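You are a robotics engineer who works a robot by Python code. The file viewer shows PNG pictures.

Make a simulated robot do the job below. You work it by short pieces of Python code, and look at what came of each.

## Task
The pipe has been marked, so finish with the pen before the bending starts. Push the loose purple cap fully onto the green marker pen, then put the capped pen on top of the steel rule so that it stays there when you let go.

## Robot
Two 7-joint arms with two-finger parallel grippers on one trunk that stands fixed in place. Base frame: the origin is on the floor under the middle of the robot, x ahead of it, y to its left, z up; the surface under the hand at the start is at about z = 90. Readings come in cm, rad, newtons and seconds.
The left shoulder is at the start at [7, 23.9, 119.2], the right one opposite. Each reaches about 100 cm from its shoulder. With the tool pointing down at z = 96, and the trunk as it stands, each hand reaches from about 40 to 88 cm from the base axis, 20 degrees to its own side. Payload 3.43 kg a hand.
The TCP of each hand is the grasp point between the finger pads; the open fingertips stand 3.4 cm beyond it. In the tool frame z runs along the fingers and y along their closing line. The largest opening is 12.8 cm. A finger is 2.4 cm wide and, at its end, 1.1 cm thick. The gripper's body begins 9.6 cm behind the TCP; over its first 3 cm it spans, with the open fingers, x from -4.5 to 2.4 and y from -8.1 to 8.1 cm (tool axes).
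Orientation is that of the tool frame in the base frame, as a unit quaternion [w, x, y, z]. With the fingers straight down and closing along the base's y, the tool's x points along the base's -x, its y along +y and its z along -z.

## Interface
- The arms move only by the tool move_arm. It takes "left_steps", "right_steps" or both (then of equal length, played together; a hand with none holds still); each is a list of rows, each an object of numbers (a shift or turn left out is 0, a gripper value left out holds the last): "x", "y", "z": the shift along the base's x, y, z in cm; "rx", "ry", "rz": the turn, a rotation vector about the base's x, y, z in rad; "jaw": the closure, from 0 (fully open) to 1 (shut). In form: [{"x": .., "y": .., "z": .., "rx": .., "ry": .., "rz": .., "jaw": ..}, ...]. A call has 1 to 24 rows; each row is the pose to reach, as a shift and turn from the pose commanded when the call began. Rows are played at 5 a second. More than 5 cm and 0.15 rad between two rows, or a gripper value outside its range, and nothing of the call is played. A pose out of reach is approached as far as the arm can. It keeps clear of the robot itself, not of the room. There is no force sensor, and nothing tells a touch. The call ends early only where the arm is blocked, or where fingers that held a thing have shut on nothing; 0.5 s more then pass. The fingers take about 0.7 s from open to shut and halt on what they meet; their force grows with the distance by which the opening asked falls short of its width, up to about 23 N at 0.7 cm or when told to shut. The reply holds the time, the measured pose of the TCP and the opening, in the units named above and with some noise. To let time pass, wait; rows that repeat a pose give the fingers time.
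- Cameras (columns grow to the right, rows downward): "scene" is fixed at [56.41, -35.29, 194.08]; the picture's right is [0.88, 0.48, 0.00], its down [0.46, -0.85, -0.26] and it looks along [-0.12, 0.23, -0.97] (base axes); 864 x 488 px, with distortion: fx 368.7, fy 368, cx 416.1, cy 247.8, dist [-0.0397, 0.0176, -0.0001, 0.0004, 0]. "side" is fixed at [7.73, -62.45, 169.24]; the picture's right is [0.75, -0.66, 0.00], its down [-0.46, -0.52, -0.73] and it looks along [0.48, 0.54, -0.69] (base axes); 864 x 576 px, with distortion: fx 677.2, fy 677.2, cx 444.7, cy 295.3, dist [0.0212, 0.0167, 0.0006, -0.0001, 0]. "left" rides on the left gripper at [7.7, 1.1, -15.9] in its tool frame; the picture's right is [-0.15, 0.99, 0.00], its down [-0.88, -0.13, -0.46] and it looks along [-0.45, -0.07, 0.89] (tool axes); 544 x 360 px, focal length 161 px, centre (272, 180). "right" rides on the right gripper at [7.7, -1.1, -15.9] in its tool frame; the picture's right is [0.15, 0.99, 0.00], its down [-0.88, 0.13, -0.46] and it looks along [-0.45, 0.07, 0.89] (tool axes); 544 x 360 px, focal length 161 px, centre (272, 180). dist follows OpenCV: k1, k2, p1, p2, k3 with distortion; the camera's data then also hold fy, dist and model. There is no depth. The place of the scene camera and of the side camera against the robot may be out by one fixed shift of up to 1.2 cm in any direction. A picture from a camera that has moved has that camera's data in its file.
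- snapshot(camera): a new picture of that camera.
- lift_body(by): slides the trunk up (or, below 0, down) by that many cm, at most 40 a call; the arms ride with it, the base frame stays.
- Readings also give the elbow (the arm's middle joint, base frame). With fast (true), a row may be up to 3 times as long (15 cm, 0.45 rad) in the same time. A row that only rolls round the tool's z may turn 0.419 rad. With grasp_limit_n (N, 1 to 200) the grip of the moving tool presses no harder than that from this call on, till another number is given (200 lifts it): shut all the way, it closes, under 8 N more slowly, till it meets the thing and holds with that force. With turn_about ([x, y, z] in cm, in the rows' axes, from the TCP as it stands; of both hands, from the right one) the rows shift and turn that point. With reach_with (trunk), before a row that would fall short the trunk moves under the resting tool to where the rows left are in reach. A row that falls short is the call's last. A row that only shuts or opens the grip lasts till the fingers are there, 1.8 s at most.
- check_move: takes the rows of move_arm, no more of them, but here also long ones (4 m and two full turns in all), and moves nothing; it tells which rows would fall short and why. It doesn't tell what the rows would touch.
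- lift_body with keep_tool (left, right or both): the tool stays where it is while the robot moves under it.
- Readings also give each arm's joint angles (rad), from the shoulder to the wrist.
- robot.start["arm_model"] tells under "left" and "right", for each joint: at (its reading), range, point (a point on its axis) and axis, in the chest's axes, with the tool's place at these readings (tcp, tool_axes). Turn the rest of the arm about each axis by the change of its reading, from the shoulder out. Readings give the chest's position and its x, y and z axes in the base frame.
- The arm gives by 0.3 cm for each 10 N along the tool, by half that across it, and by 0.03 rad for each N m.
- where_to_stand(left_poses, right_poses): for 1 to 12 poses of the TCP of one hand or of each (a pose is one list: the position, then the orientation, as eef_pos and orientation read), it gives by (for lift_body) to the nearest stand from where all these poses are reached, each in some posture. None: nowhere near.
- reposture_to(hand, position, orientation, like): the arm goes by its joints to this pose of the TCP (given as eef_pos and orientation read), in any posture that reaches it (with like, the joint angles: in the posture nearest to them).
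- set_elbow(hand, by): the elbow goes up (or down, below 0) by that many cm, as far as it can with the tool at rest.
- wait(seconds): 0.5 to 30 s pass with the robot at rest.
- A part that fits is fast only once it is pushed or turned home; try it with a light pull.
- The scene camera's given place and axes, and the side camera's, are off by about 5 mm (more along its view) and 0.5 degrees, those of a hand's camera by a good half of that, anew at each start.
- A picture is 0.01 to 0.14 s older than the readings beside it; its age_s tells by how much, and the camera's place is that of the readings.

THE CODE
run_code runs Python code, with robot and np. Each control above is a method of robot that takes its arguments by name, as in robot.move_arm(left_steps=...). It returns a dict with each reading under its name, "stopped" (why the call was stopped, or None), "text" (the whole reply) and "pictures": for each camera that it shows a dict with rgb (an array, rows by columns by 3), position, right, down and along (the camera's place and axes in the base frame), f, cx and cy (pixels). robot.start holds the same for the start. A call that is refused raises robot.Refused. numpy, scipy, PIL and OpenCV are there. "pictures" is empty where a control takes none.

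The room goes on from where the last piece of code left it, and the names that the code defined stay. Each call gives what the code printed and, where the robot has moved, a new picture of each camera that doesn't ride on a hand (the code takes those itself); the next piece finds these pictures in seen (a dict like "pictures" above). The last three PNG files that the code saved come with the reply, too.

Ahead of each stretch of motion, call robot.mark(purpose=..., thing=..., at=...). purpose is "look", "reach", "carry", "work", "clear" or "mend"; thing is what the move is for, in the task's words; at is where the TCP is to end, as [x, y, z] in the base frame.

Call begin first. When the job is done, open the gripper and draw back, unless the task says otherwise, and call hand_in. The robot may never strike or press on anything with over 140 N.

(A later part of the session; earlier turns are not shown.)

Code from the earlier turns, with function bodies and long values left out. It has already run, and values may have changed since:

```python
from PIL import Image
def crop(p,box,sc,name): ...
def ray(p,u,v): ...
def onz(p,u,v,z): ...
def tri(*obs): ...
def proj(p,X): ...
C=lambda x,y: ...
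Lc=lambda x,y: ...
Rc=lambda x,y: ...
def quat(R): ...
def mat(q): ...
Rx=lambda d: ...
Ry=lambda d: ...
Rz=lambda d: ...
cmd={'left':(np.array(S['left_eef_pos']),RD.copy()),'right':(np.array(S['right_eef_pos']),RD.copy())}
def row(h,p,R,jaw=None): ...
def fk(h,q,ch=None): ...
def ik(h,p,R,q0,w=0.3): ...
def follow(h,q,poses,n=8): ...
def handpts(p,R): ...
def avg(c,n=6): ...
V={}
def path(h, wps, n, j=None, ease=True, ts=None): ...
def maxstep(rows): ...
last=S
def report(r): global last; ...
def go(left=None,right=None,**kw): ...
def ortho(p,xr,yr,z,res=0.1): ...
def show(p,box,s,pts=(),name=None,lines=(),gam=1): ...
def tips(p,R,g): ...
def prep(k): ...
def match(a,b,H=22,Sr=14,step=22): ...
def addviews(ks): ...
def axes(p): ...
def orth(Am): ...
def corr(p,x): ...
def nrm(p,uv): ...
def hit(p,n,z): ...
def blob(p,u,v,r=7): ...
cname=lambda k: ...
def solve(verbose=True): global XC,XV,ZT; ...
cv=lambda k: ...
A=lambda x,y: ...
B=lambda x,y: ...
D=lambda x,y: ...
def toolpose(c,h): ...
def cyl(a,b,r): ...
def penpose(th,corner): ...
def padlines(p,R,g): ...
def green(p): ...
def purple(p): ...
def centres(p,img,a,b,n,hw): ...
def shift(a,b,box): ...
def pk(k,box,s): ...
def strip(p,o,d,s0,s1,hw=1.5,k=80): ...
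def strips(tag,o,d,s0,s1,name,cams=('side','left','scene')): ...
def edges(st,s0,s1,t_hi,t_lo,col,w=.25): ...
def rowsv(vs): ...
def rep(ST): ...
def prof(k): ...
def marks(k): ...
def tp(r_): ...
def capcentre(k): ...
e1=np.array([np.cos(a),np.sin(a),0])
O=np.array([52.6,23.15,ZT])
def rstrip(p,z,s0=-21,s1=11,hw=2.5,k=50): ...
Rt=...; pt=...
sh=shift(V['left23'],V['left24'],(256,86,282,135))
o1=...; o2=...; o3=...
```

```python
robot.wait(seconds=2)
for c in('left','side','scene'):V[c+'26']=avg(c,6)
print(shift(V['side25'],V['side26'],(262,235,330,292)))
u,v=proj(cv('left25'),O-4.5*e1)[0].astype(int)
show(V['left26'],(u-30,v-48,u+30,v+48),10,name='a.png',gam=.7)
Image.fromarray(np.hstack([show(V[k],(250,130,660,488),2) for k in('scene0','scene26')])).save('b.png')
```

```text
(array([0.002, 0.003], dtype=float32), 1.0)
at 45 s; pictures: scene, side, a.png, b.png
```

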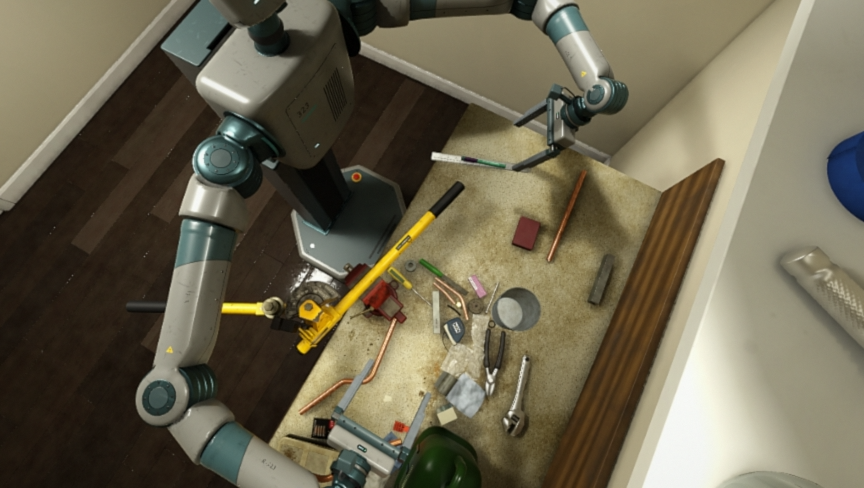

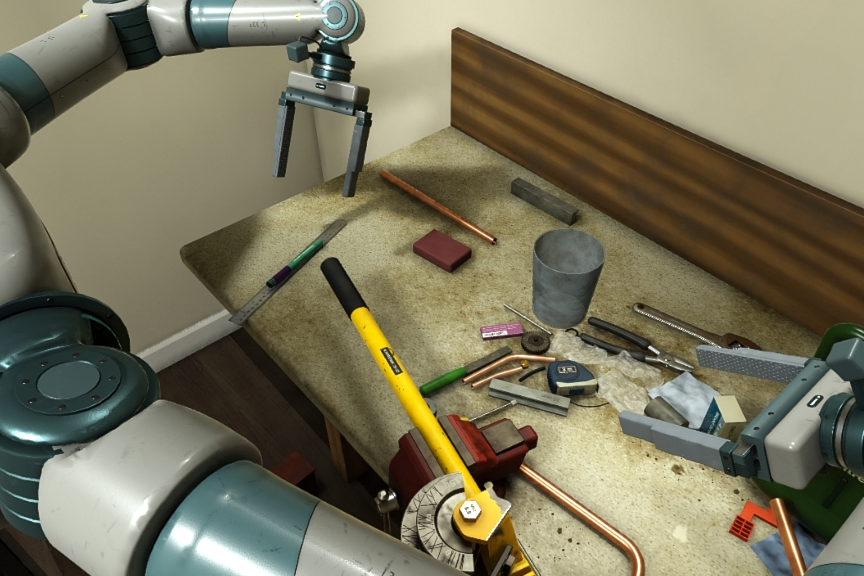

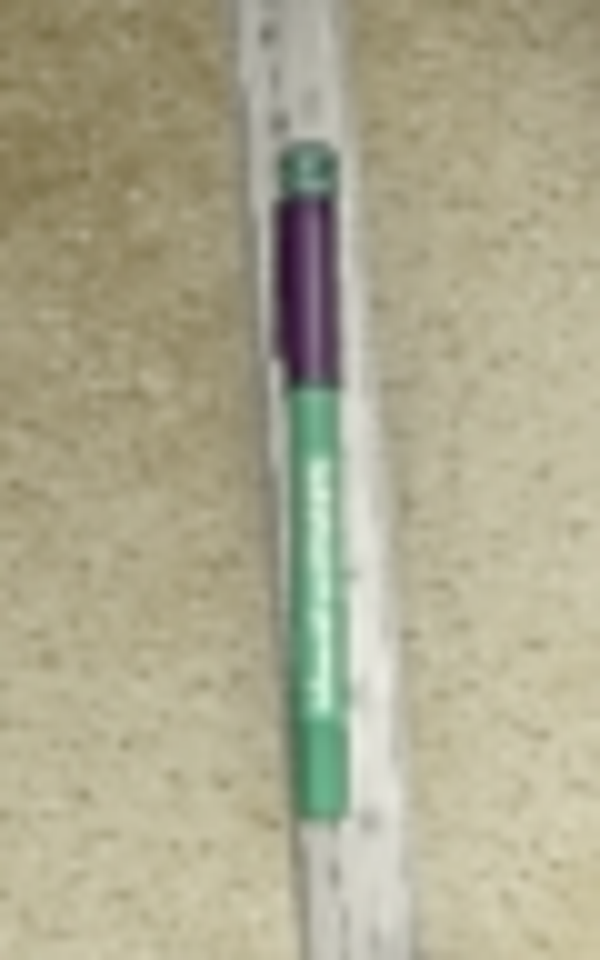

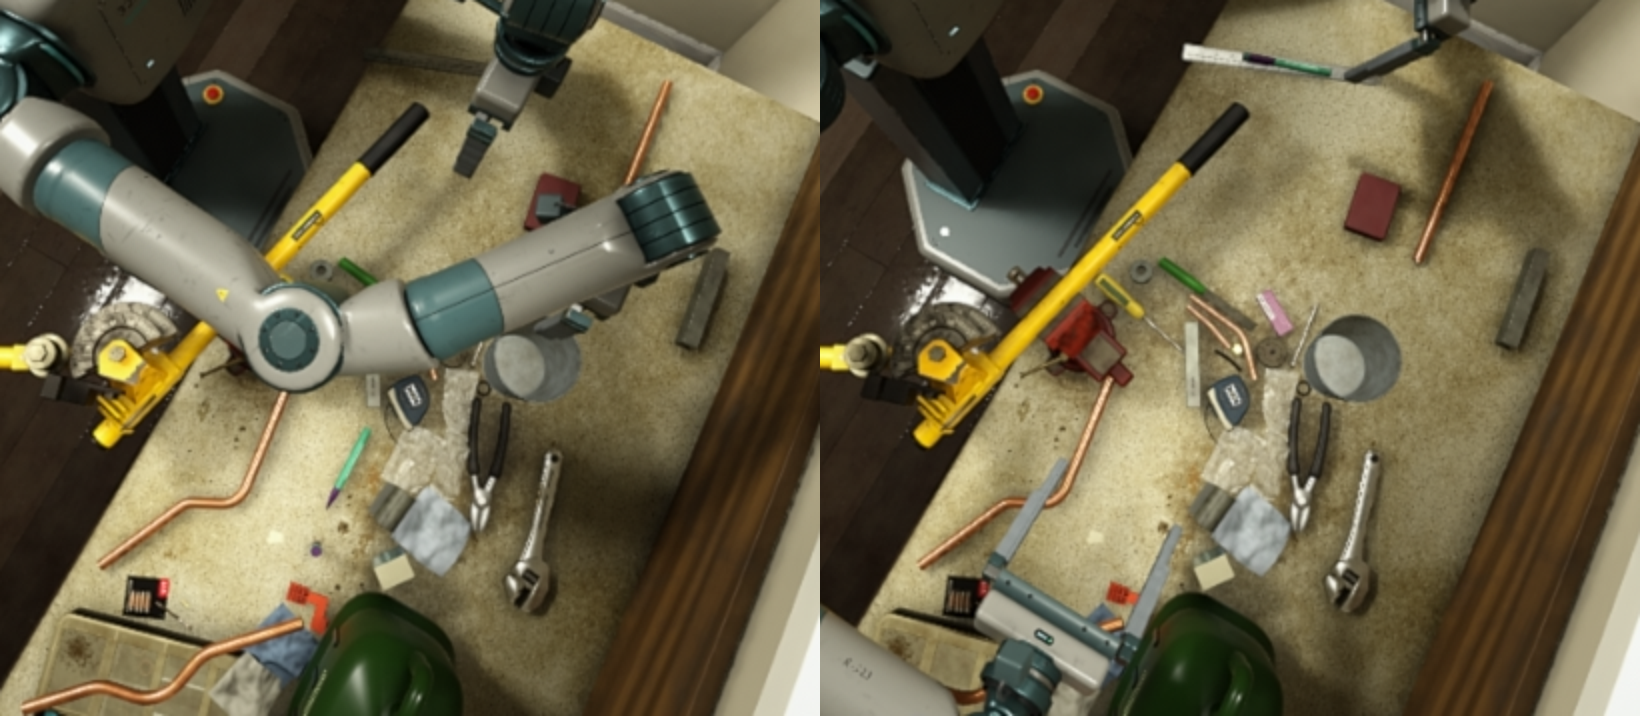

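Request:
hand_in()

```text
Handed in.
```

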